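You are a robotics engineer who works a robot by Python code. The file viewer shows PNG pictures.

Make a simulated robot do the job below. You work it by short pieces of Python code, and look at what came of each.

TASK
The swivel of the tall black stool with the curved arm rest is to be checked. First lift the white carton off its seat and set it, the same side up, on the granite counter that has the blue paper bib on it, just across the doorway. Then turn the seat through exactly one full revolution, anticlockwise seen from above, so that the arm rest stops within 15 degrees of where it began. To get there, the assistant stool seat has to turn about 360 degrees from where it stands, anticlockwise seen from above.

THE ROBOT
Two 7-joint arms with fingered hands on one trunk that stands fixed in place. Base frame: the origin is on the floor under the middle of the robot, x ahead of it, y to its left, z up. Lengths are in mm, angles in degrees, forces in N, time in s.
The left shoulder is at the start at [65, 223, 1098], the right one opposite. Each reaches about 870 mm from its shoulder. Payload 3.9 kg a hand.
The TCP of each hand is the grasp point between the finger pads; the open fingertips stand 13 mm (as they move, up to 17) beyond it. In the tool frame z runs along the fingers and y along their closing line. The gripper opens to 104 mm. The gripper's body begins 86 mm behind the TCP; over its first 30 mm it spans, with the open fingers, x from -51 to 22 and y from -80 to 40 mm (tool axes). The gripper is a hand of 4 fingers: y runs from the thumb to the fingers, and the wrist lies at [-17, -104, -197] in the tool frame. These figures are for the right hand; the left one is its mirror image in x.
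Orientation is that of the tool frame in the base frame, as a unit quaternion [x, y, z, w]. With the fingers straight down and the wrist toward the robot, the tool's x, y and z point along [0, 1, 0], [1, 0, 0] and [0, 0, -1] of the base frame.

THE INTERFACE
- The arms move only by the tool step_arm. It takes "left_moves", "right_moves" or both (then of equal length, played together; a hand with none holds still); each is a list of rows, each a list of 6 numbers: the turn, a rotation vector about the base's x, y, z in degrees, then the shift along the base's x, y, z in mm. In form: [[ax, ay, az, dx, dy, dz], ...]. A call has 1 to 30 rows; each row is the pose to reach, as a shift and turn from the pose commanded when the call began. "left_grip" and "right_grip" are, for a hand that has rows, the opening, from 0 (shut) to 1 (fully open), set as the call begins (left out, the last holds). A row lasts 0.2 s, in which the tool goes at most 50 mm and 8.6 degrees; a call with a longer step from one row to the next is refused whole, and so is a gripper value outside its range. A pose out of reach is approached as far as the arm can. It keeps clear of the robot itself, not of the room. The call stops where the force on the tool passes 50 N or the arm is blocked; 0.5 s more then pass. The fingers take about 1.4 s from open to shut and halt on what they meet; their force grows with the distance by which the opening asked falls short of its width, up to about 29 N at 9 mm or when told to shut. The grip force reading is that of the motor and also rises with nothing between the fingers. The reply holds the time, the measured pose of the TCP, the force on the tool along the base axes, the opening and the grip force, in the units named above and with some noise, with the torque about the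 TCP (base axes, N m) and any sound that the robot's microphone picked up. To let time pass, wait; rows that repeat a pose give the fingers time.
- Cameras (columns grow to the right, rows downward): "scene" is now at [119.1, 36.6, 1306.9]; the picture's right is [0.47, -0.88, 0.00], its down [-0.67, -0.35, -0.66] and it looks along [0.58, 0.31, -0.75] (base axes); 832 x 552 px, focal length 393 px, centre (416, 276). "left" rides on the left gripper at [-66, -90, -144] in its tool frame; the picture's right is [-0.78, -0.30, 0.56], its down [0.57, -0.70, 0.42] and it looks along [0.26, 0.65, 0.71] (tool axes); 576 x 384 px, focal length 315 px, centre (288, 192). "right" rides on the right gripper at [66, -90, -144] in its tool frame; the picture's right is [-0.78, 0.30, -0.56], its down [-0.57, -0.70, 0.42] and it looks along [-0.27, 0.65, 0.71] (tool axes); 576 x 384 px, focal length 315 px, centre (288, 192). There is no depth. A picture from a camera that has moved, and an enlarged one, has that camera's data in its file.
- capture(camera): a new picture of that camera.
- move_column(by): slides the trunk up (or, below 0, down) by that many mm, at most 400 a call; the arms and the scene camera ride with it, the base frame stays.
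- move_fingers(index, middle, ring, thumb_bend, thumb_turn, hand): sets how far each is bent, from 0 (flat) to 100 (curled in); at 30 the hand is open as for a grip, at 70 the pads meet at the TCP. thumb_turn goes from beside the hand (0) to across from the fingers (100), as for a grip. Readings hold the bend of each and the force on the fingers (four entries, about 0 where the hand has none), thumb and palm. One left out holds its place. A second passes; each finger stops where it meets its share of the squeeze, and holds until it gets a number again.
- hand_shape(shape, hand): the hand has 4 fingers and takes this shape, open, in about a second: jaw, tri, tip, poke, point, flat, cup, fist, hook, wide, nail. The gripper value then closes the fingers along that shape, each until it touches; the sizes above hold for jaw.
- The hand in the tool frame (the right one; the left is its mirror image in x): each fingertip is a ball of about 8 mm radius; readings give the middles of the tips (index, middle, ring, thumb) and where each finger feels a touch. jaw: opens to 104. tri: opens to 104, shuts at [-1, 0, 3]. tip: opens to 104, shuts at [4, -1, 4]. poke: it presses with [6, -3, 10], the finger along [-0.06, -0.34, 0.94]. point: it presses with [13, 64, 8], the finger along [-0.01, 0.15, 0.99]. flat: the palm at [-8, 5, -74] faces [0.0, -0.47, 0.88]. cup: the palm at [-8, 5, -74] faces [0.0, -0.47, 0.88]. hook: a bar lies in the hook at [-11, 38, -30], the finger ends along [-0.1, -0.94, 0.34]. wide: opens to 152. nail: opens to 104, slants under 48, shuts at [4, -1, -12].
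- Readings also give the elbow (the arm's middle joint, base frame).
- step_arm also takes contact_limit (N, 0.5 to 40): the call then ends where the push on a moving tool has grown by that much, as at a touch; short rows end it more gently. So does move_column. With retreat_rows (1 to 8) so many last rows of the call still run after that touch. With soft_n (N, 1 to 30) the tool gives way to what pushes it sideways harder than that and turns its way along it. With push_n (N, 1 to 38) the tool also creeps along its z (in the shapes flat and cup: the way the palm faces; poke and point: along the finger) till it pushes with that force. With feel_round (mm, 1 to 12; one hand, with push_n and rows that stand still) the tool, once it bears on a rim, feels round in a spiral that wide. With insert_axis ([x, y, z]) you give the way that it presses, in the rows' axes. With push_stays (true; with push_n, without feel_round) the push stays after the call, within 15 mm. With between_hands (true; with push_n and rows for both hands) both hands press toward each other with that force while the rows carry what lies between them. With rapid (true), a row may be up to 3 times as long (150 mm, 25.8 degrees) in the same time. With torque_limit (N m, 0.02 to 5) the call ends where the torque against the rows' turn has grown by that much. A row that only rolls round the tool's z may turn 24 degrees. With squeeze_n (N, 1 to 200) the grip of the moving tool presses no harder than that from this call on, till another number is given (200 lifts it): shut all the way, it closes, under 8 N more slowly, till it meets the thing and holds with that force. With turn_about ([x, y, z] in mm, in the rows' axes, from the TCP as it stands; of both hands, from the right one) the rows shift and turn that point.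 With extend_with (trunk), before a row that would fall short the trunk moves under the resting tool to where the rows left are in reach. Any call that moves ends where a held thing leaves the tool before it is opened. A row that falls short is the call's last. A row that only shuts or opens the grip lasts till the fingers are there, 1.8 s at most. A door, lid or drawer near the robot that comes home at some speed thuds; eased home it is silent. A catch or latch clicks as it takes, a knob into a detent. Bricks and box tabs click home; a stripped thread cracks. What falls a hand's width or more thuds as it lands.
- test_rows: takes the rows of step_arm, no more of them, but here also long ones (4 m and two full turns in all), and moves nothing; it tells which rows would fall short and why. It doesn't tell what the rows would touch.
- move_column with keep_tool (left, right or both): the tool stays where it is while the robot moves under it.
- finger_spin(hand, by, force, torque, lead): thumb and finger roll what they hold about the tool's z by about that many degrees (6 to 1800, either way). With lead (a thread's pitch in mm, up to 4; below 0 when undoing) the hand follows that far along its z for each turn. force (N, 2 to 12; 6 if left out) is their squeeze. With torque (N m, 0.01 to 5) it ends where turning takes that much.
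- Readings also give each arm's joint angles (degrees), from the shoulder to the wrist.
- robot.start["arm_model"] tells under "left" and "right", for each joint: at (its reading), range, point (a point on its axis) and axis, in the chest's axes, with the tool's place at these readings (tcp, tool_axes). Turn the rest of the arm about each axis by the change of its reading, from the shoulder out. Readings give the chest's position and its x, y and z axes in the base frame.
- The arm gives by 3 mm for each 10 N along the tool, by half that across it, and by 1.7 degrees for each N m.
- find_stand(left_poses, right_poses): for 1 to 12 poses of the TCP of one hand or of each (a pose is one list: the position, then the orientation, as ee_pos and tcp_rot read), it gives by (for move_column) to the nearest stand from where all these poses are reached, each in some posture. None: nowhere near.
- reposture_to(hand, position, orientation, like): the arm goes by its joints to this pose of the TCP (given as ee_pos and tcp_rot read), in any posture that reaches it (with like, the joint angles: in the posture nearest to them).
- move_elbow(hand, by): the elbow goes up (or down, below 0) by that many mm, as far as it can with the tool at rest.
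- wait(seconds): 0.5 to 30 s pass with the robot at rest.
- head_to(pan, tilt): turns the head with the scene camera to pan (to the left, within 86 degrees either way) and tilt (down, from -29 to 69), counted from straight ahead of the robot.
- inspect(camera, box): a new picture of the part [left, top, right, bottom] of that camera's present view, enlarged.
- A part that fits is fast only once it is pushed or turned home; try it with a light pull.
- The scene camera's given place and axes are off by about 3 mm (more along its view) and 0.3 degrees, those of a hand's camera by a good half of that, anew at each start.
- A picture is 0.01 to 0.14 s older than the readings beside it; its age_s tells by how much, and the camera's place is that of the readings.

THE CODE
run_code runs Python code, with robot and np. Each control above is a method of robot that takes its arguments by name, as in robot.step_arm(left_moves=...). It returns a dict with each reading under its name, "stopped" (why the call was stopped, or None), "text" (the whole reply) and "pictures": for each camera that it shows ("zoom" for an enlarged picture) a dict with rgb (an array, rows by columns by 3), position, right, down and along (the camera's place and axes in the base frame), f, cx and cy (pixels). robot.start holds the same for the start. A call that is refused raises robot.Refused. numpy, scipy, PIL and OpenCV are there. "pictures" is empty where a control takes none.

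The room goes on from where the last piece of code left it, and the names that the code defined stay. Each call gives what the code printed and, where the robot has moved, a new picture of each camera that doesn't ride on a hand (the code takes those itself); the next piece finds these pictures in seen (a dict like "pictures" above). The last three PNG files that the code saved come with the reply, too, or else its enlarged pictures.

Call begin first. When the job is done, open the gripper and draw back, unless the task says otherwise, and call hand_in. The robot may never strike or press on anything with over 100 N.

Request:
begin()

```text
The code runs in /workdir/runs/start0.
time_s: 0.0
left_ee_pos: [338.4, 503.8, 1085.1]
left_tcp_rot: [0.707, 0.707, 0.0, 0.001]
left_force: [-0.8, 0.1, 1.1]
left_torque: [-0.01, 0.01, -0.01]
left_finger_gap: 103.7
left_grasp_force: 0.0
left_shape: jaw
left_bend: [30.0, 30.0, 30.0, 30.0, 98.0]
left_finger forces: [0.0, 0.0, 0.1, 0.0, 0.0, 0.0]
left_fingertips: [[-12.1, 59.0, 3.0], [11.3, 60.1, 4.4], [34.9, 59.6, -0.4], [0.1, -59.6, 1.0]]
left_joint angles: [-13.1, 62.9, 65.6, 127.3, 86.2, -109.8, 11.0]
left_elbow: [35.2, 492.2, 991.6]
right_ee_pos: [597.6, 32.1, 1146.4]
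right_tcp_rot: [0.707, 0.707, 0.0, 0.0]
right_force: [-0.3, 0.5, 0.3]
right_torque: [0.0, 0.02, 0.01]
right_finger_gap: 103.5
right_grasp_force: 0.1
right_shape: jaw
right_bend: [30.0, 30.0, 30.0, 30.0, 98.0]
right_finger forces: [0.0, 0.0, 0.1, 0.0, 0.0, 0.0]
right_fingertips: [[12.2, 59.4, 3.4], [-11.4, 59.7, 5.0], [-34.8, 58.6, -0.6], [0.2, -60.1, 1.1]]
right_joint angles: [104.8, 40.3, -59.6, 72.5, -106.9, 92.7, -127.3]
right_elbow: [352.9, -276.8, 1231.0]
trunk travel left (down, up): [-550.0, 390.0]
chest position: [-0.8, 0.6, 1097.5]
chest axes: [[1.0, -0.0002, -0.0001], [0.0002, 1.0, -0.0002], [0.0001, 0.0002, 1.0]]
head pan, tilt: [27.9, 48.9]
at 0 s; pictures: scene
```

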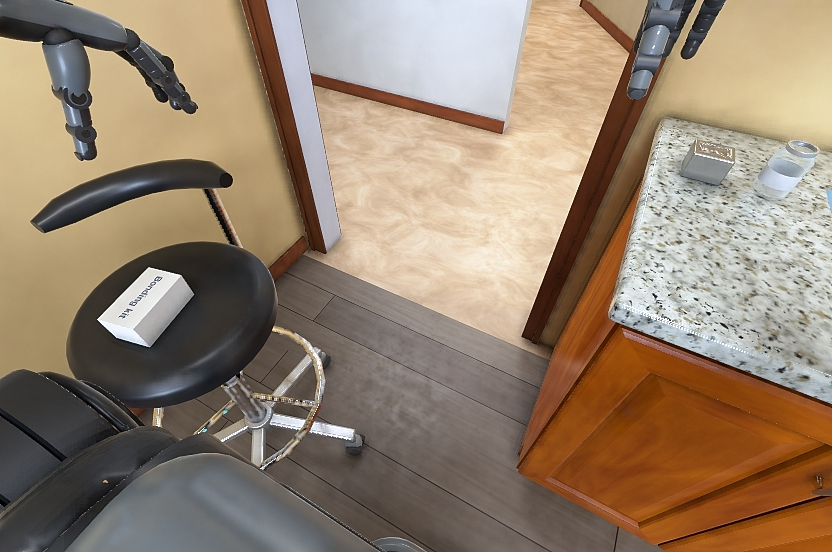

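```python
import numpy as np, json
from PIL import Image
s=robot.start
print(s.keys())
print(json.dumps(s['arm_model'],default=lambda o: np.array(o).tolist()))
p=s['pictures']['scene']
print({k:v for k,v in p.items() if k!='rgb'})
P0=p
for c in ['left','right']:
    r=robot.capture(camera=c)
    q=r['pictures'][c]
    Image.fromarray(q['rgb']).save(c+'.png')
    print({k:v for k,v in q.items() if k!='rgb'})
    globals()['P0'+c]=q
```

```text
dict_keys(['stopped', 'text', 'time_s', 'left_ee_pos', 'left_tcp_rot', 'left_force', 'left_torque', 'left_finger_gap', 'left_grasp_force', 'left_shape', 'left_bend', 'left_finger forces', 'left_fingertips', 'left_joint angles', 'left_elbow', 'right_ee_pos', 'right_tcp_rot', 'right_force', 'right_torque', 'right_finger_gap', 'right_grasp_force', 'right_shape', 'right_bend', 'right_finger forces', 'right_fingertips', 'right_joint angles', 'right_elbow', 'trunk travel left (down, up)', 'chest position', 'chest axes', 'head pan, tilt', 'pictures', 'arm_model'])
{"left": {"at": [-13.13, 62.87, 65.57, 127.33, 86.21, -109.76, 11.02], "range": [[-66.0, 170.0], [-23.0, 147.0], [-147.0, 147.0], [2.0, 144.0], [-164.0, 164.0], [-115.0, 115.0], [-172.0, 172.0]], "point": [[69.8, 153.4, 0.1], [65.2, 222.7, 0.6], [51.4, 299.5, -37.4], [35.7, 491.9, -105.2], [100.1, 501.3, -12.7], [233.4, 519.9, 185.8], [266.5, 519.9, 141.8]], "axis": [[0.0, -0.9553, -0.2957], [0.9739, 0.0672, -0.2169], [0.1587, -0.8846, 0.4384], [0.8195, -0.1297, -0.5583], [-0.5342, 0.1803, -0.8259], [-0.1531, -0.9815, -0.1152], [-0.6019, 0.0002, 0.7986]], "slides": [false, false, false, false, false, false, false], "tcp": [337.8, 503.1, -10.8], "tool_axes": [[0.0004, 1.0, 0.0001], [1.0, -0.0004, 0.0001], [0.0001, 0.0001, -1.0]]}, "right": {"at": [104.82, 40.28, -59.62, 72.55, -106.93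, 92.74, -127.34], "range": [[-66.0, 170.0], [-23.0, 147.0], [-147.0, 147.0], [2.0, 144.0], [-164.0, 164.0], [-115.0, 115.0], [-172.0, 172.0]], "point": [[69.8, -153.7, 0.1], [89.7, -215.6, 24.7], [166.8, -242.1, 54.3], [352.7, -276.2, 132.6], [425.9, -206.6, 183.4], [492.3, 14.8, 247.4], [525.4, 14.8, 203.5]], "axis": [[0.0, -0.9554, 0.2954], [0.2559, -0.2855, -0.9236], [0.8893, -0.3051, 0.3407], [-0.4125, -0.2131, 0.8857], [0.4553, 0.7939, 0.403], [-0.6347, 0.6068, -0.4784], [0.6019, 0.0001, -0.7986]], "slides": [false, false, false, false, false, false, false], "tcp": [596.8, 31.6, 50.9], "tool_axes": [[0.0002, 1.0, 0.0003], [1.0, -0.0002, 0.0001], [0.0001, 0.0003, -1.0]]}}
{'position': array([ 119.1,   36.6, 1306.9]), 'right': array([ 4.671e-01, -8.842e-01,  1.000e-04]), 'down': array([-0.6663, -0.3521, -0.6574]), 'along': array([ 0.5813,  0.307 , -0.7536]), 'f': 392.7, 'cx': 416.0, 'cy': 276.0, 'age_s': 0.028}
{'position': array([ 248.6,  438.3, 1229.5]), 'right': array([-0.2958, -0.7759, -0.5574]), 'down': array([-0.7016,  0.5724, -0.4245]), 'along': array([ 0.6484,  0.2654, -0.7135]), 'f': 315.0, 'cx': 288.0, 'cy': 192.0, 'age_s': 0.046}
{'position': array([ 506.1,   97.7, 1290.9]), 'right': array([ 0.294 , -0.7766,  0.5571]), 'down': array([-0.701 , -0.5714, -0.4267]), 'along': array([ 0.6498, -0.2651, -0.7124]), 'f': 315.0, 'cx': 288.0, 'cy': 192.0, 'age_s': 0.02}
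at 0 s; pictures: left.png, right.png
```

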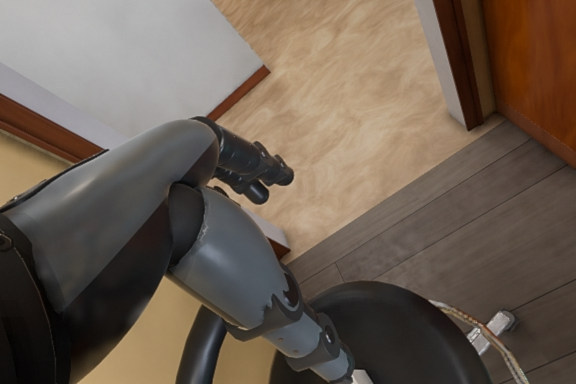

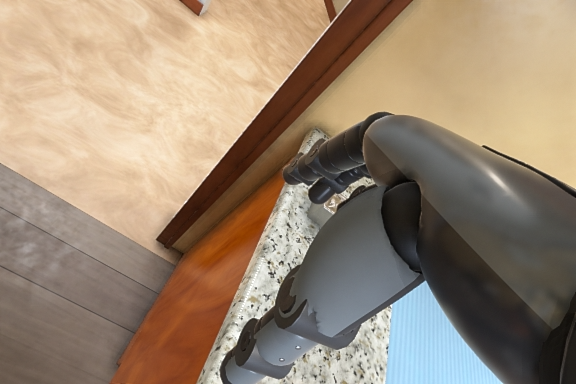

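```python
def save(p,name): Image.fromarray(p['rgb']).save(name)
def look(pan,tilt,name=None):
    robot.head_to(pan=pan,tilt=tilt)
    p=robot.capture(camera='scene')['pictures']['scene']
    if name: save(p,name)
    print(name,{k:np.round(v,3).tolist() for k,v in p.items() if k!='rgb'})
    return p
A1=look(65,48,'a1.png')
A2=look(-30,45,'a2.png')
A3=look(86,55,'a3.png')
```

```text
a1.png {'position': [83.6, 71.6, 1308.1], 'right': [0.906, -0.424, 0.0], 'down': [-0.315, -0.673, -0.669], 'along': [0.284, 0.606, -0.743], 'f': 392.7, 'cx': 416.0, 'cy': 276.0, 'age_s': 0.021}
a2.png {'position': [120.6, -40.4, 1312.3], 'right': [-0.5, -0.866, 0.0], 'down': [-0.613, 0.353, -0.707], 'along': [0.612, -0.353, -0.707], 'f': 392.7, 'cx': 416.0, 'cy': 276.0, 'age_s': 0.024}
a3.png {'position': [55.1, 72.2, 1298.9], 'right': [0.998, -0.07, -0.0], 'down': [-0.057, -0.817, -0.574], 'along': [0.04, 0.572, -0.819], 'f': 392.7, 'cx': 416.0, 'cy': 276.0, 'age_s': 0.034}
at 6 s; pictures: scene, a1.png, a2.png, a3.png
```

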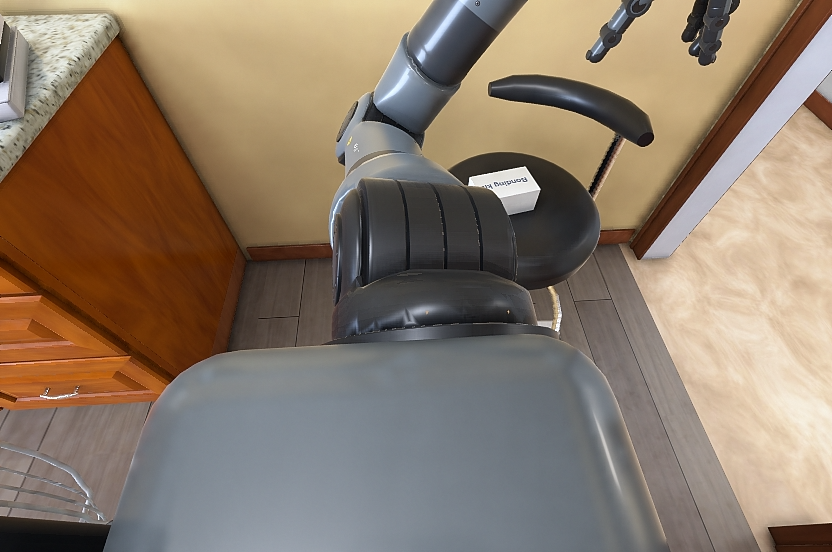

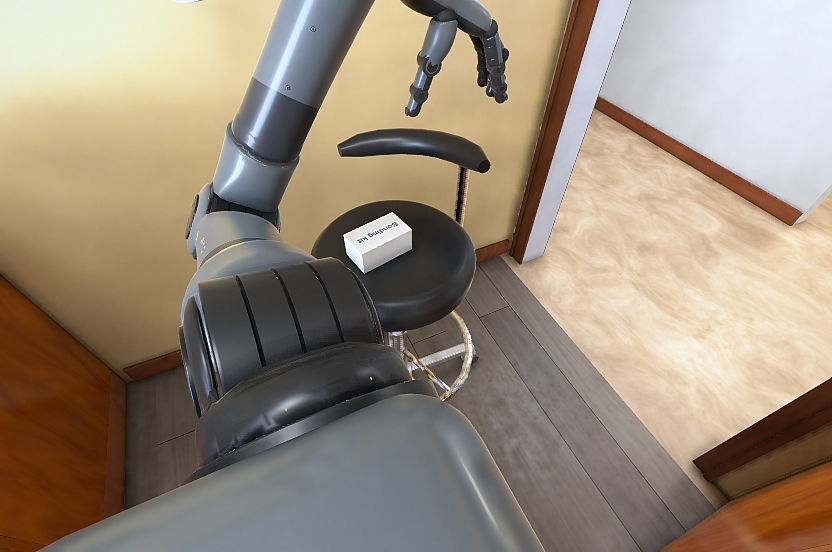

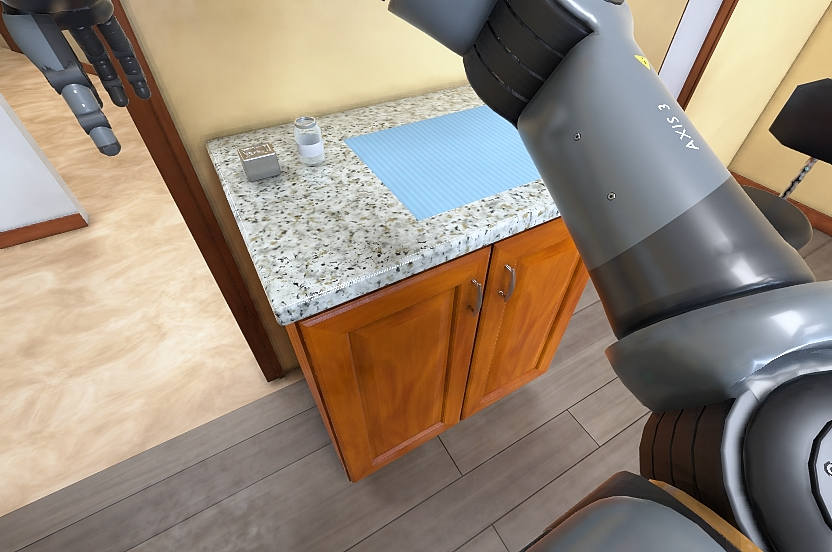

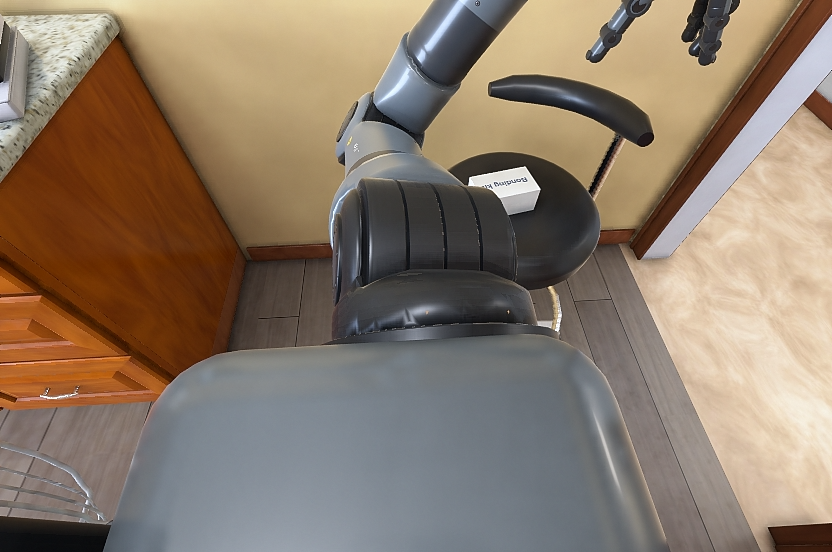

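```python
from scipy.spatial.transform import Rotation as Rot
from PIL import ImageDraw
np.set_printoptions(precision=1,suppress=True,linewidth=160)
def ray(p,u,v):
    d=np.array(p['along'])+np.array(p['right'])*(u-p['cx'])/p['f']+np.array(p['down'])*(v-p['cy'])/p['f']
    return np.array(p['position'],float),d/np.linalg.norm(d)
def atz(p,u,v,z):
    o,d=ray(p,u,v); return o+d*(z-o[2])/d[2]
def proj(p,X):
    X=np.array(X,float)-np.array(p['position']); zz=X@np.array(p['along'])
    return np.stack([p['cx']+p['f']*(X@np.array(p['right']))/zz,p['cy']+p['f']*(X@np.array(p['down']))/zz],-1)
def tri(obs):
    A=np.zeros((3,3));b=np.zeros(3)
    for p,u,v in obs:
        o,d=ray(p,u,v);M=np.eye(3)-np.outer(d,d);A+=M;b+=M@o
    X=np.linalg.solve(A,b)
    return X,[np.round(proj(p,X)-[u,v],1).tolist() for p,u,v in obs]
def zoom(cam,box,name):
    r=robot.inspect(camera=cam,box=box);p=r['pictures']['zoom'];save(p,name)
    print(name,p['rgb'].shape,{k:np.round(v,3).tolist() for k,v in p.items() if k!='rgb'})
    return p
B1=look(45,48,'b1.png')
Z1=zoom('scene',[130,90,570,490],'z1.png')
print(robot.test_rows(left_moves=[[0,0,0,0,0,100]])['text'])
```

```text
b1.png {'position': [105.9, 55.9, 1308.1], 'right': [0.706, -0.708, 0.0], 'down': [-0.526, -0.525, -0.669], 'along': [0.474, 0.473, -0.743], 'f': 392.7, 'cx': 416.0, 'cy': 276.0, 'age_s': 0.043}
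z1.png (552, 832, 3) {'position': [105.9, 55.9, 1308.1], 'right': [0.706, -0.708, 0.0], 'down': [-0.526, -0.525, -0.669], 'along': [0.474, 0.473, -0.743], 'f': 542.0, 'cx': 507.1, 'cy': 256.7, 'age_s': 0.043}
every row is in reach
left fingertips at the last pose, as now bent (base frame): [[397.0, 491.0, 1183.0], [398.0, 514.0, 1182.0], [398.0, 538.0, 1186.0], [278.0, 503.0, 1185.0]]
at 7 s; pictures: scene, b1.png, z1.png
```

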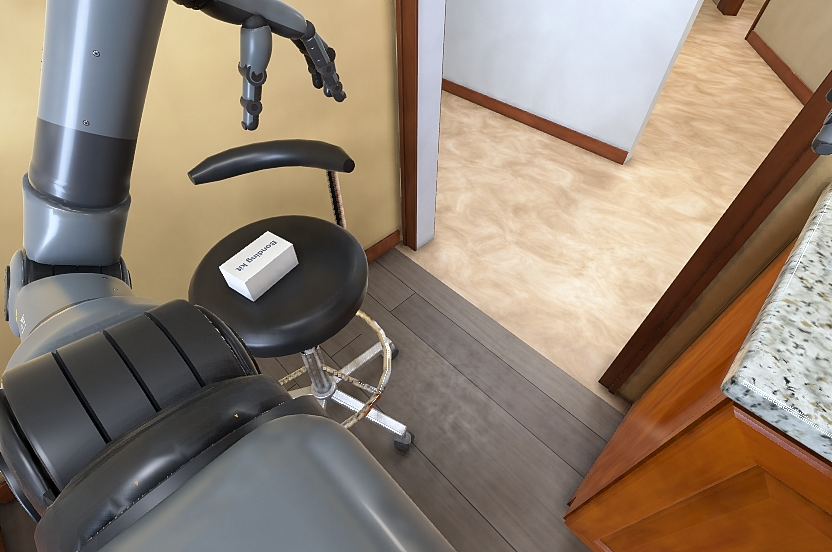

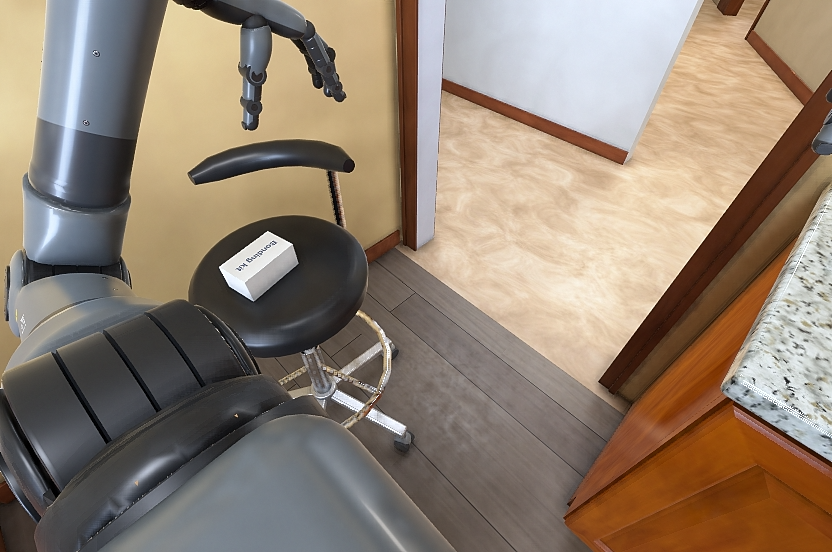

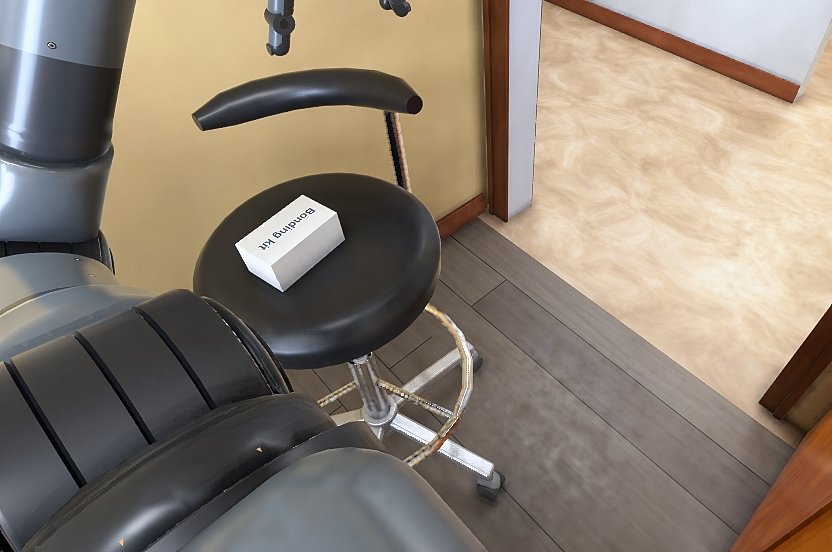

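```python
Zc1=zoom('scene',[190,210,330,310],'zc1.png')
Zs1=zoom('scene',[140,125,440,365],'zs1.png')
r=robot.move_column(by=300);print(r['text'])
B2=look(45,55,'b2.png')
```

```text
zc1.png (552, 832, 3) {'position': [105.9, 55.9, 1308.1], 'right': [0.706, -0.708, 0.0], 'down': [-0.526, -0.525, -0.669], 'along': [0.474, 0.473, -0.743], 'f': 2167.8, 'cx': 1277.1, 'cy': 364.3, 'age_s': 0.043}
zs1.png (552, 832, 3) {'position': [105.9, 55.9, 1308.1], 'right': [0.706, -0.708, 0.0], 'down': [-0.526, -0.525, -0.669], 'along': [0.474, 0.473, -0.743], 'f': 903.3, 'cx': 705.8, 'cy': 347.3, 'age_s': 0.043}
time_s: 11.7
left_ee_pos: [337.9, 504.4, 1384.9]
left_tcp_rot: [0.707, 0.707, -0.001, 0.0]
left_force: [-0.4, 0.0, 0.6]
left_torque: [0.02, 0.03, 0.02]
left_finger_gap: 103.7
left_grasp_force: 0.1
left_shape: jaw
left_bend: [30.0, 30.0, 30.0, 30.0, 98.0]
left_finger forces: [0.0, 0.0, 0.1, 0.1, 0.2, 0.0]
left_fingertips: [[-12.1, 59.0, 3.0], [11.3, 60.1, 4.4], [34.9, 59.6, -0.4], [0.1, -59.6, 1.0]]
left_joint angles: [-12.9, 63.0, 65.5, 127.2, 86.2, -109.9, 11.0]
left_elbow: [36.1, 493.0, 1292.8]
right_ee_pos: [597.8, 32.2, 1447.1]
right_tcp_rot: [0.707, 0.707, 0.0, 0.0]
right_force: [-0.3, 0.0, 0.2]
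right_torque: [-0.03, -0.02, 0.02]
right_finger_gap: 103.5
right_grasp_force: 0.0
right_shape: jaw
right_bend: [30.0, 30.0, 30.0, 30.0, 98.0]
right_finger forces: [0.0, 0.0, 0.0, 0.0, 0.1, 0.1]
right_fingertips: [[12.2, 59.4, 3.4], [-11.4, 59.7, 5.0], [-34.9, 60.3, 0.0], [0.2, -60.1, 1.1]]
right_joint angles: [104.7, 40.1, -59.3, 72.4, -107.1, 93.0, -127.5]
right_elbow: [348.6, -274.5, 1527.9]
trunk travel left (down, up): [-850.0, 90.0]
chest position: [0.7, 1.4, 1395.7]
chest axes: [[1.0, 0.0, -0.0004], [0.0, 1.0, -0.0004], [0.0004, 0.0004, 1.0]]
head pan, tilt: [44.9, 48.0]
b2.png {'position': [101.1, 51.1, 1597.2], 'right': [0.706, -0.708, 0.0], 'down': [-0.58, -0.579, -0.572], 'along': [0.405, 0.404, -0.82], 'f': 392.7, 'cx': 416.0, 'cy': 276.0, 'age_s': 0.041}
at 13 s; pictures: scene, zc1.png, zs1.png, b2.png
```

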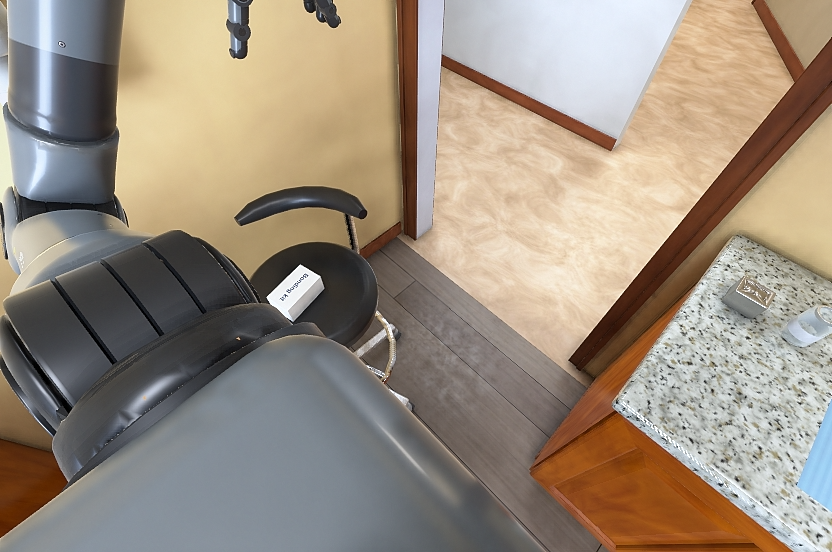

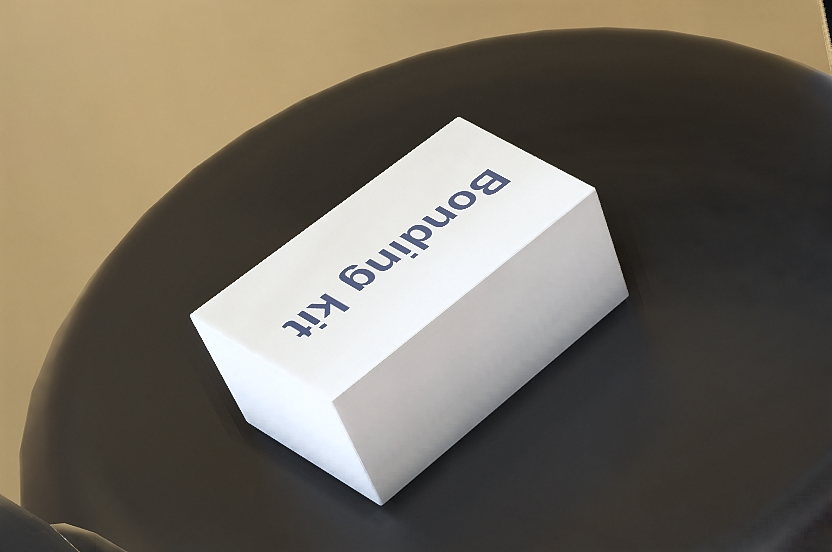

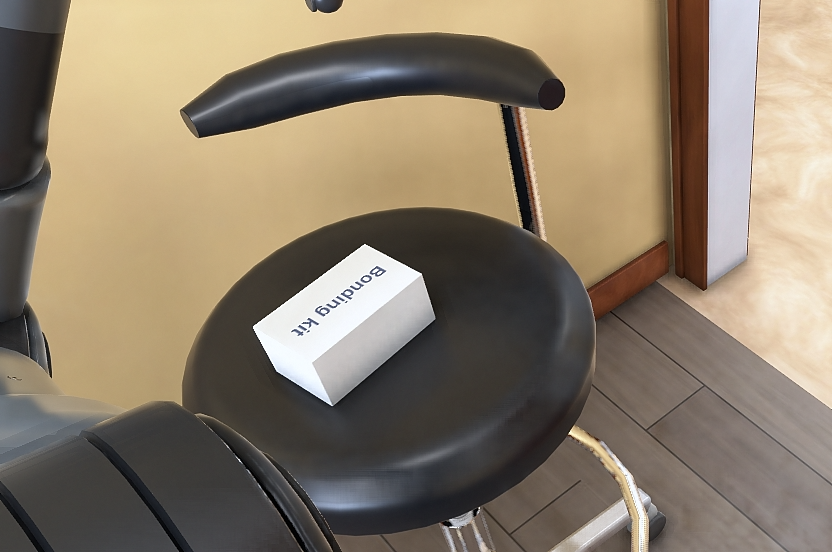

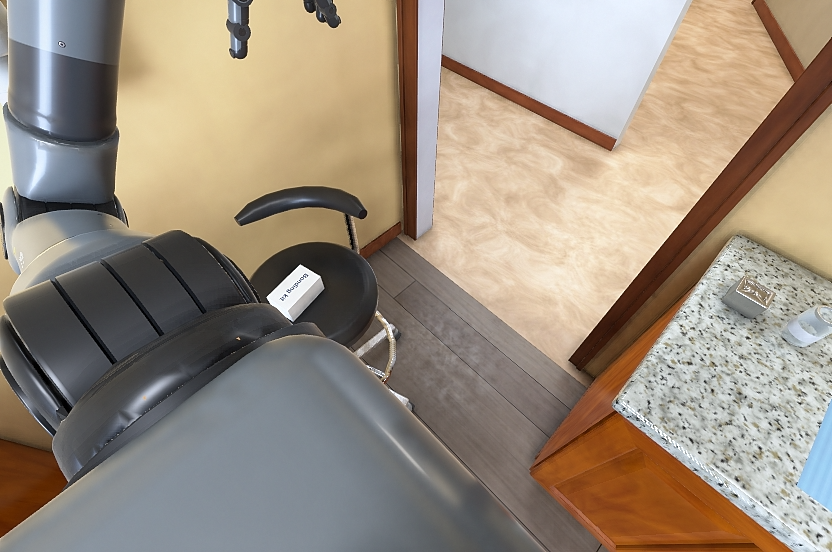

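```python
Zc2=zoom('scene',[245,255,350,330],'zc2.png')
Zs2=zoom('scene',[200,170,440,350],'zs2.png')
C2=look(-20,55,'c2.png')
```

```text
zc2.png (552, 832, 3) {'position': [101.1, 51.1, 1597.2], 'right': [0.706, -0.708, 0.0], 'down': [-0.58, -0.579, -0.572], 'along': [0.405, 0.404, -0.82], 'f': 2890.4, 'cx': 1288.2, 'cy': 154.6, 'age_s': 0.041}
zs2.png (552, 832, 3) {'position': [101.1, 51.1, 1597.2], 'right': [0.706, -0.708, 0.0], 'down': [-0.58, -0.579, -0.572], 'along': [0.405, 0.404, -0.82], 'f': 1204.4, 'cx': 710.4, 'cy': 325.1, 'age_s': 0.041}
c2.png {'position': [117.9, -24.4, 1597.2], 'right': [-0.342, -0.94, 0.0], 'down': [-0.771, 0.28, -0.572], 'along': [0.538, -0.196, -0.82], 'f': 392.7, 'cx': 416.0, 'cy': 276.0, 'age_s': 0.029}
at 15 s; pictures: scene, zc2.png, zs2.png, c2.png
```

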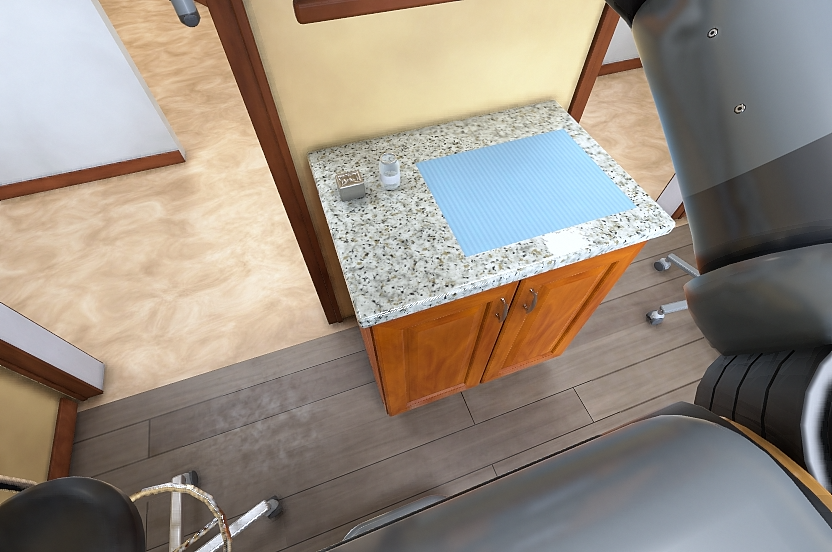

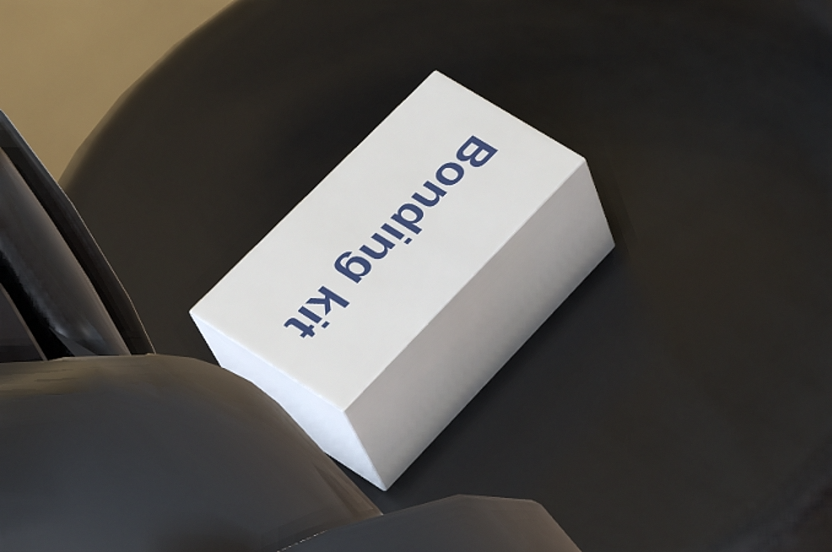

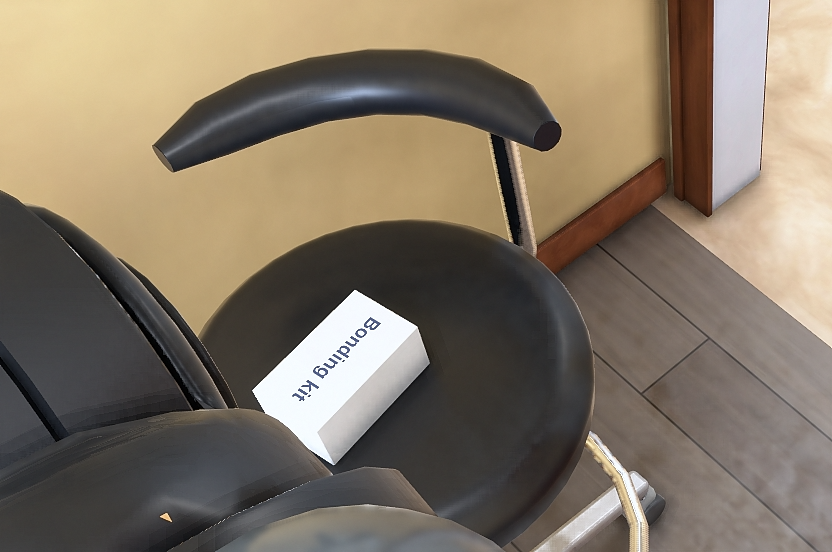

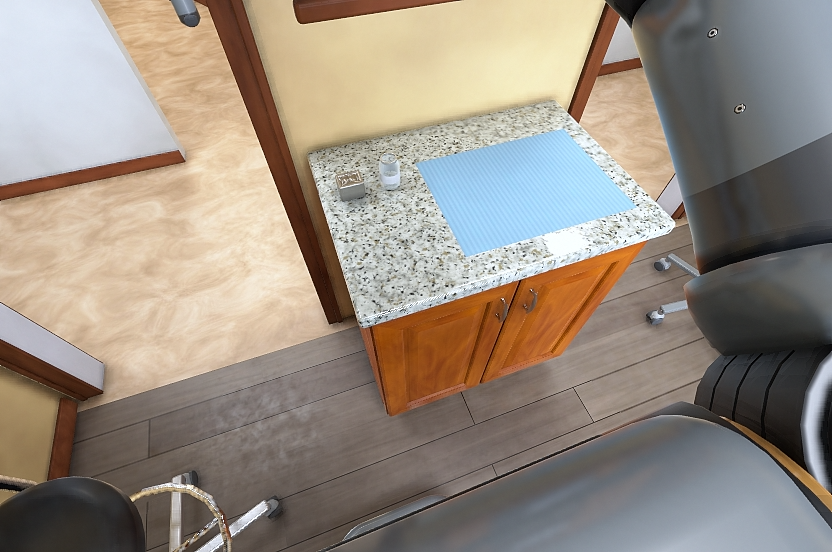

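```python
names={'top far-left(B side)':((459,116),(436,70)),'top near (B side)':((596,188),(585,159)),'top near (t side)':((333,402),(344,412)),'top far (t)':((190,316),(189,312)),'bot near B':((629,294),(615,245)),'bot near t':((381,505),(385,491))}
for k,(a,b) in names.items(): print(k,*tri([(Zc1,*a),(Zc2,*b)]))
print('arm end R',*tri([(Zs1,552,94),(Zs2,547,136)]))
print('arm end L',*tri([(Zs1,189,123),(Zs2,163,158)]))
print('door jamb base',*tri([(Zs1,706,290),(Zs2,711,216)]))
print('wall/floor',atz(Zs1,658,280,0),atz(Zs2,652,205,0), atz(A3,247,261,0),atz(A3,330,256,0))
print('counter')
for k,a,b in [('near-left top',(273,314),(358,318)),('far-left',(206,143),(308,154)),('bib nl',(418,220),(466,257)),('bib fl',(345,139),(416,163))]:
    print(k,*tri([(A2,*a),(C2,*b)]))
```

```text
top far-left(B side) [319.9 696.3 774.4] [[0.3, 0.0], [-0.4, 0.2]]
top near (B side) [334.3 628.6 773.4] [[-0.3, 0.2], [0.2, -0.0]]
top near (t side) [217.4 604.7 771.3] [[-0.0, 0.2], [-0.1, 0.1]]
top far (t) [202.4 672.8 772.8] [[0.6, -0.1], [-0.7, 0.4]]
bot near B [334.2 628.7 718.7] [[0.1, 0.1], [-0.2, 0.2]]
bot near t [216.7 604.6 717.7] [[0.5, -0.1], [-0.6, 0.4]]
arm end R [499.8 639.1 870.6] [[-0.5, 0.1], [0.5, -0.0]]
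arm end L [269.6 878.8 836.9] [[0.4, -0.1], [-0.5, 0.2]]
door jamb base [1054.9 1002.    -3.1] [[0.2, 0.1], [-0.2, 0.0]]
wall/floor [1002.6 1092.     0. ] [ 998.5 1090.     0. ] [-576.2 1105.     0. ] [-234.  1107.4    0. ]
counter
near-left top [527.6 -44.5 883.1] [[1.3, -0.7], [-0.9, 0.4]]
far-left [1042.1  -49.6  915.9] [[0.4, -0.1], [-0.3, 0.1]]
bib nl [ 573.6 -306.1  918.2] [[0.3, -0.0], [-0.2, -0.0]]
bib fl [ 903.4 -312.1  919.2] [[-0.7, 0.1], [0.6, -0.0]]
at 15 s; pictures: none, as the robot has not moved
```

```python
from scipy.optimize import least_squares
def fitc(P):
    P=np.array(P)[:,:2]
    r=least_squares(lambda q: np.linalg.norm(P-q[:2],axis=1)-q[2],[*P.mean(0),150]); return r.x,np.abs(r.fun).max()
o1=[(182,385),(200,330),(250,270),(330,222),(420,207),(500,221),(560,258),(590,305),(596,345),(585,405),(550,455),(490,500),(440,523),(380,535)]
o2=[(205,328),(250,276),(320,236),(410,220),(490,234),(550,270),(585,320),(594,385),(585,440),(555,500),(510,545)]
for z in (670,680,690,700):
    print(z,fitc([atz(Zs1,*a,z) for a in o1]),fitc([atz(Zs2,*a,z) for a in o2]))
for k,p,uv in [('corner',C2,(358,318)),('frontR',C2,(672,220)),('farL',C2,(308,154)),('tin',C2,(352,199)),('jar',C2,(391,189)),('corner',A2,(273,314))]:
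    print(k,atz(p,*uv,918))
R0=Rot.from_quat([0.70711,0.70711,0,0])
def qyaw(a): return (Rot.from_euler('z',a,degrees=True)*R0).as_quat().tolist()
for yaw in (0,-20,-40,-60):
    r=robot.find_stand(left_poses=[[268,651,743]+qyaw(101.4),[268,651,1000]+qyaw(101.4),[620,-170,943]+qyaw(yaw),[620,-170,1020]+qyaw(yaw)])
    print(yaw,r['text'])
```

```text
670 (array([301. , 671.6, 200.9]), np.float64(13.982652631350277)) (array([300. , 668.1, 195.7]), np.float64(6.07640488763937))
680 (array([298. , 662. , 197.7]), np.float64(13.76352312330053)) (array([297.8, 661.5, 193.6]), np.float64(6.0108698682507224))
690 (array([294.9, 652.3, 194.6]), np.float64(13.544393647327325)) (array([295.7, 654.8, 191.4]), np.float64(5.945334886605565))
700 (array([291.9, 642.7, 191.4]), np.float64(13.325264161791438)) (array([293.5, 648.2, 189.3]), np.float64(5.879799878708923))
corner [507.8 -45.4 918. ]
frontR [ 508.6 -805.1  918. ]
farL [1039.3  -50.5  918. ]
tin [ 832.5 -118.3  918. ]
jar [ 833.4 -218.7  918. ]
corner [494.3 -42.3 918. ]
0 by: -200.0
-20 by: -200.0
-40 by: -200.0
-60 by: -200.0
at 15 s; pictures: scene
```

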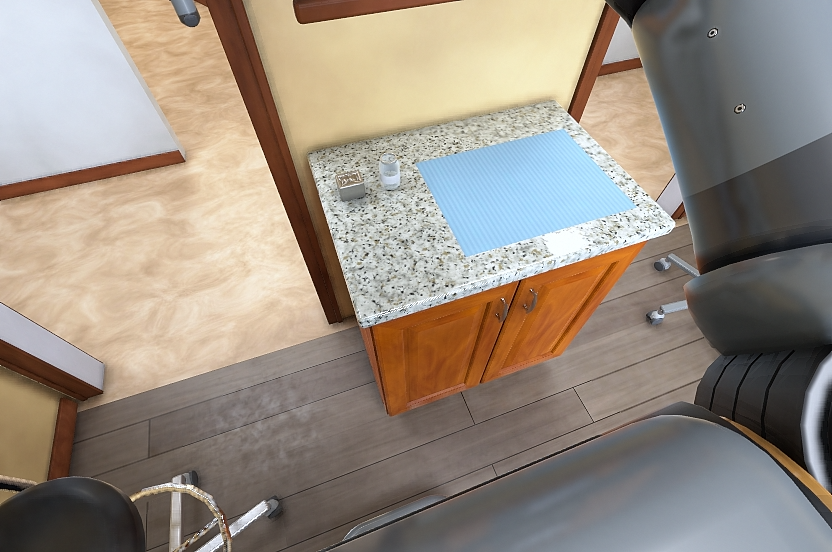

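```python
def lin(d,rv=(0,0,0),step=40,astep=7,minn=1):
    d=np.array(d,float);rv=np.array(rv,float)
    n=int(max(np.ceil(np.linalg.norm(d)/step),np.ceil(np.linalg.norm(rv)/astep),minn))
    return [list(np.r_[rv*(i/n),d*(i/n)]) for i in range(1,n+1)]
D1=look(-80,35,'d1.png')
D2=look(-5,15,'d2.png')
print(robot.test_rows(right_moves=lin([-250,-500,-20],[0,0,-30]))['text'])
```

```text
d1.png {'position': [65.6, -86.5, 1625.7], 'right': [-0.985, -0.175, 0.0], 'down': [-0.1, 0.564, -0.82], 'along': [0.143, -0.807, -0.572], 'f': 392.7, 'cx': 416.0, 'cy': 276.0, 'age_s': 0.024}
d2.png {'position': [143.2, -8.0, 1657.5], 'right': [-0.088, -0.996, 0.0], 'down': [-0.258, 0.023, -0.966], 'along': [0.962, -0.085, -0.259], 'f': 392.7, 'cx': 416.0, 'cy': 276.0, 'age_s': 0.021}
every row is in reach
right fingertips at the last pose, as now bent (base frame): [[404.0, -487.0, 1425.0], [393.0, -508.0, 1424.0], [381.0, -529.0, 1428.0], [295.0, -438.0, 1427.0]]
at 18 s; pictures: scene, d1.png, d2.png
```

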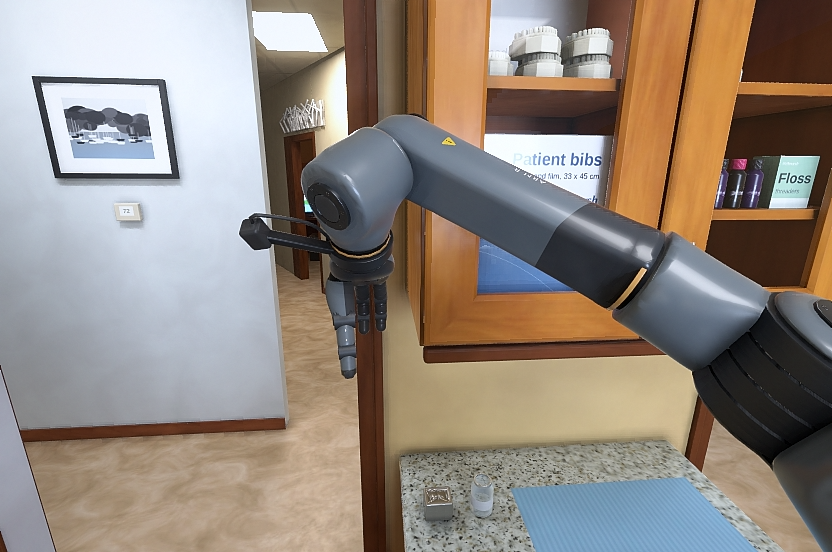

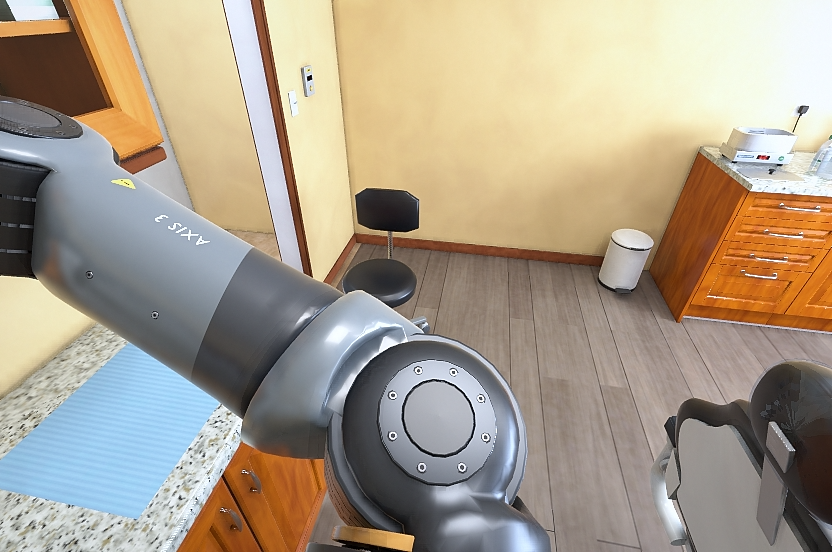

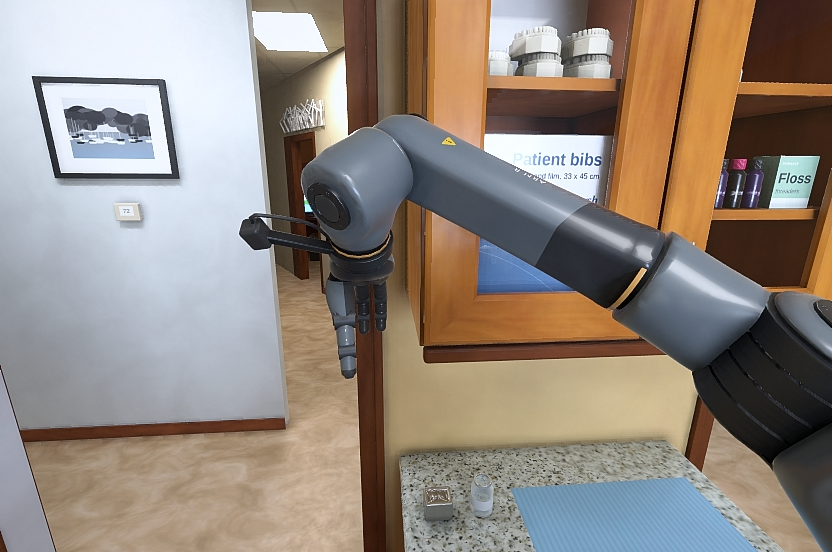

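```python
print('cab corner',*tri([(C2,298,23),(D2,425,362)]))
last=None
def st(r,h='left'):
    global last
    last=r
    print('t',r['time_s'],'stop',r['stopped'],'| pos',np.array(r[h+'_ee_pos']),'rot',np.round(r[h+'_tcp_rot'],3).tolist(),'F',np.array(r[h+'_force']),'T',np.round(r[h+'_torque'],2).tolist(),'gap',r[h+'_finger_gap'],'gf',r[h+'_grasp_force'])
    print('   J',np.array(r[h+'_joint angles']),'elb',np.array(r[h+'_elbow']),'chest',np.array(r['chest position']),'ff',r[h+'_finger forces'])
    ex=[l for l in r['text'].split('\n') if not l.startswith(('left_','right_','time_s','trunk travel','chest ','head pan'))]
    if ex: print('   ',ex)
r=robot.step_arm(right_moves=lin([-130,-100,0],[0,0,-10]));st(r,'right')
```

```text
cab corner [ 711.1  -73.  1361.6] [[-0.4, 0.2], [0.3, -0.1]]
t 20.2 stop None | pos [ 467.8  -68.3 1446.7] rot [0.766, 0.643, 0.001, 0.002] F [-1.2 -0.1 -0.2] T [0.02, -0.02, 0.02] gap 103.7 gf 0.0
   J [ 103.    64.9  -55.8  107.1  -96.3  103.4 -107.7] elb [ 293.6 -385.  1541.6] chest [   0.9    0.4 1396.6] ff [0.0, 0.0, 0.0, 0.0, 0.1, 0.1]
    ["right joints allow a turn about the tool's z of: [110.0, -60.0]"]
at 20 s; pictures: scene
```

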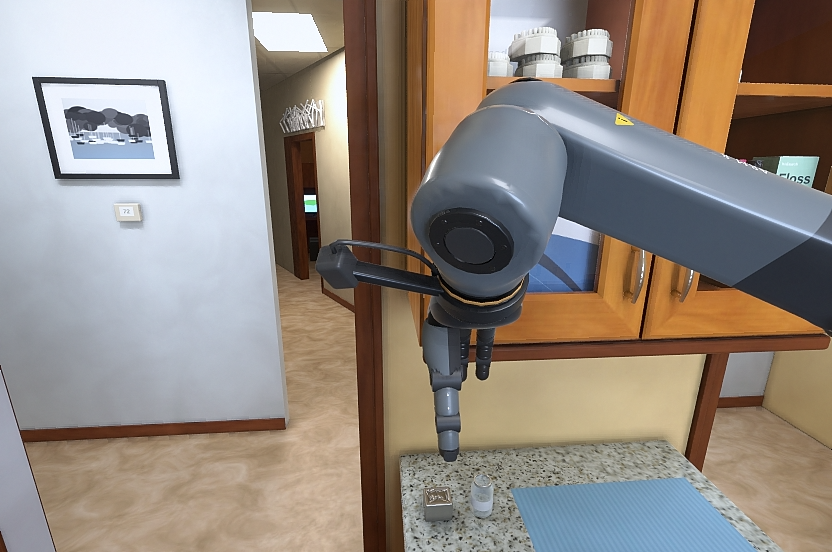

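```python
rows=lin([-200,-560,-60],[0,0,-50])
print(robot.test_rows(right_moves=rows)['text'])
r=robot.step_arm(right_moves=rows);st(r,'right')
r=robot.move_column(by=-250);st(r)
E1=look(45,48)
```

```text
right hand would fall short: row 12, 13, 14, 15 (row 12: joint 2 at its end (1 is at the shoulder); short by 37.0 mm and 3.0 degrees; another posture of the arm reaches the last pose; with extend_with the robot looks for a place from which the rows are in reach)
right fingertips at the last pose, as now bent (base frame): [[307.0, -673.0, 1385.0], [287.0, -686.0, 1384.0], [267.0, -698.0, 1388.0], [237.0, -576.0, 1387.0]]
t 23.6 stop None | pos [ 319.  -485.5 1403.5] rot [0.931, 0.364, 0.001, 0.001] F [ 0.  -0.2 -0.4] T [-0.01, -0.03, 0.02] gap 103.7 gf 0.0
   J [ 126.8  146.6  -88.5  123.3 -101.5  101.9 -139.9] elb [ -42.  -473.4 1404.8] chest [  -0.2   -0.7 1396. ] ff [0.0, 0.0, 0.1, 0.0, 0.0, 0.0]
    ['right hand out of reach, approached as far as the arm can: row 12 (row 12: joint 2 at its end (1 is at the shoulder); short by 32.0 mm and 3.0 degrees)', "right joints allow a turn about the tool's z of: [110.0, 0.0]"]
t 27.1 stop None | pos [ 338.4  503.8 1136.3] rot [0.707, 0.707, 0.0, 0.001] F [0.8 1.  0. ] T [0.01, -0.01, 0.0] gap 103.7 gf 0.0
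   J [ -13.3   62.8   65.6  127.4   86.2 -109.7   11. ] elb [  34.4  490.9 1040.5] chest [  -0.1    0.2 1148.3] ff [0.0, 0.0, 0.1, 0.0, 0.0, 0.0]
None {'position': [105.7, 55.8, 1359.3], 'right': [0.708, -0.706, 0.0], 'down': [-0.524, -0.526, -0.67], 'along': [0.473, 0.474, -0.742], 'f': 392.7, 'cx': 416.0, 'cy': 276.0, 'age_s': 0.027}
at 29 s; pictures: scene
```

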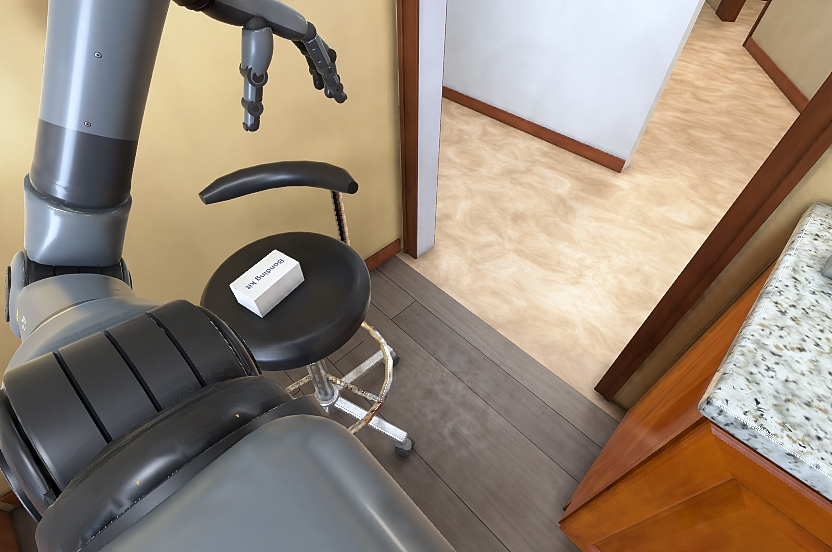

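```python
AM=robot.start['arm_model']
def fk(J,h='left',chest=(0,0,1148)):
    m=AM[h];R=np.eye(3);t=np.zeros(3);pts=[]
    for i in range(7):
        p=np.array(m['point'][i]);a=np.array(m['axis'][i]);a=a/np.linalg.norm(a)
        pts.append(R@p+t)
        Ri=Rot.from_rotvec(a*np.radians(J[i]-m['at'][i])).as_matrix()
        t=R@(p-Ri@p)+t;R=R@Ri
    tcp=R@np.array(m['tcp'])+t
    T=R@np.array(m['tool_axes']).T
    c=np.array(chest,float)
    return tcp+c,T,np.array(pts)+c
tcp,T,pts=fk(last['right_joint angles'],'right',last['chest position']);print(tcp,last['right_ee_pos'],Rot.from_matrix(T).as_quat().round(3).tolist(),last['right_tcp_rot'],pts[3],last['right_elbow'])
def pose(h='left'):
    return np.array(last[h+'_ee_pos'],float),Rot.from_quat(last[h+'_tcp_rot'])
def rows_to(P,q,h='left',step=40,astep=7,minn=1):
    p0,r0=pose(h)
    rv=(Rot.from_quat(q)*r0.inv()).as_rotvec(degrees=True)
    return lin(np.array(P)-p0,rv,step,astep,minn)
def rows_path(wps,h='left'):
    p0,r0=pose(h)
    return [list(np.r_[(Rot.from_quat(q)*r0.inv()).as_rotvec(degrees=True),np.array(P)-p0]) for P,q in wps]
Cc=np.array([268.5,650.6,745.]);ya=101.4
print(robot.test_rows(left_moves=rows_path([([268,651,1000],qyaw(ya)),([268,651,850],qyaw(ya)),([268,651,743],qyaw(ya)),([268,651,1030],qyaw(ya)),([450,450,1030],qyaw(50)),([560,150,1030],qyaw(0)),([620,-170,1030],qyaw(-30)),([620,-170,943],qyaw(-30))]))['text'])
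```

```text
[ 317.9 -484.7 1155.1] [318.3, -483.9, 1154.9] [0.931, 0.364, 0.002, 0.001] [0.931, 0.364, 0.001, 0.001] [ -43.4 -472.5 1157.7] [-42.1, -471.7, 1157.0]
left hand would fall short: row 7, 8 (row 7: joint 1, 2 at its end (1 is at the shoulder); short by 275.0 mm and 25.0 degrees; another posture of the arm reaches the last pose; with extend_with the robot looks for a place from which the rows are in reach)
left fingertips at the last pose, as now bent (base frame): [[665.0, -210.0, 940.0], [677.0, -191.0, 939.0], [689.0, -170.0, 943.0], [568.0, -141.0, 942.0]]
at 29 s; pictures: scene
```

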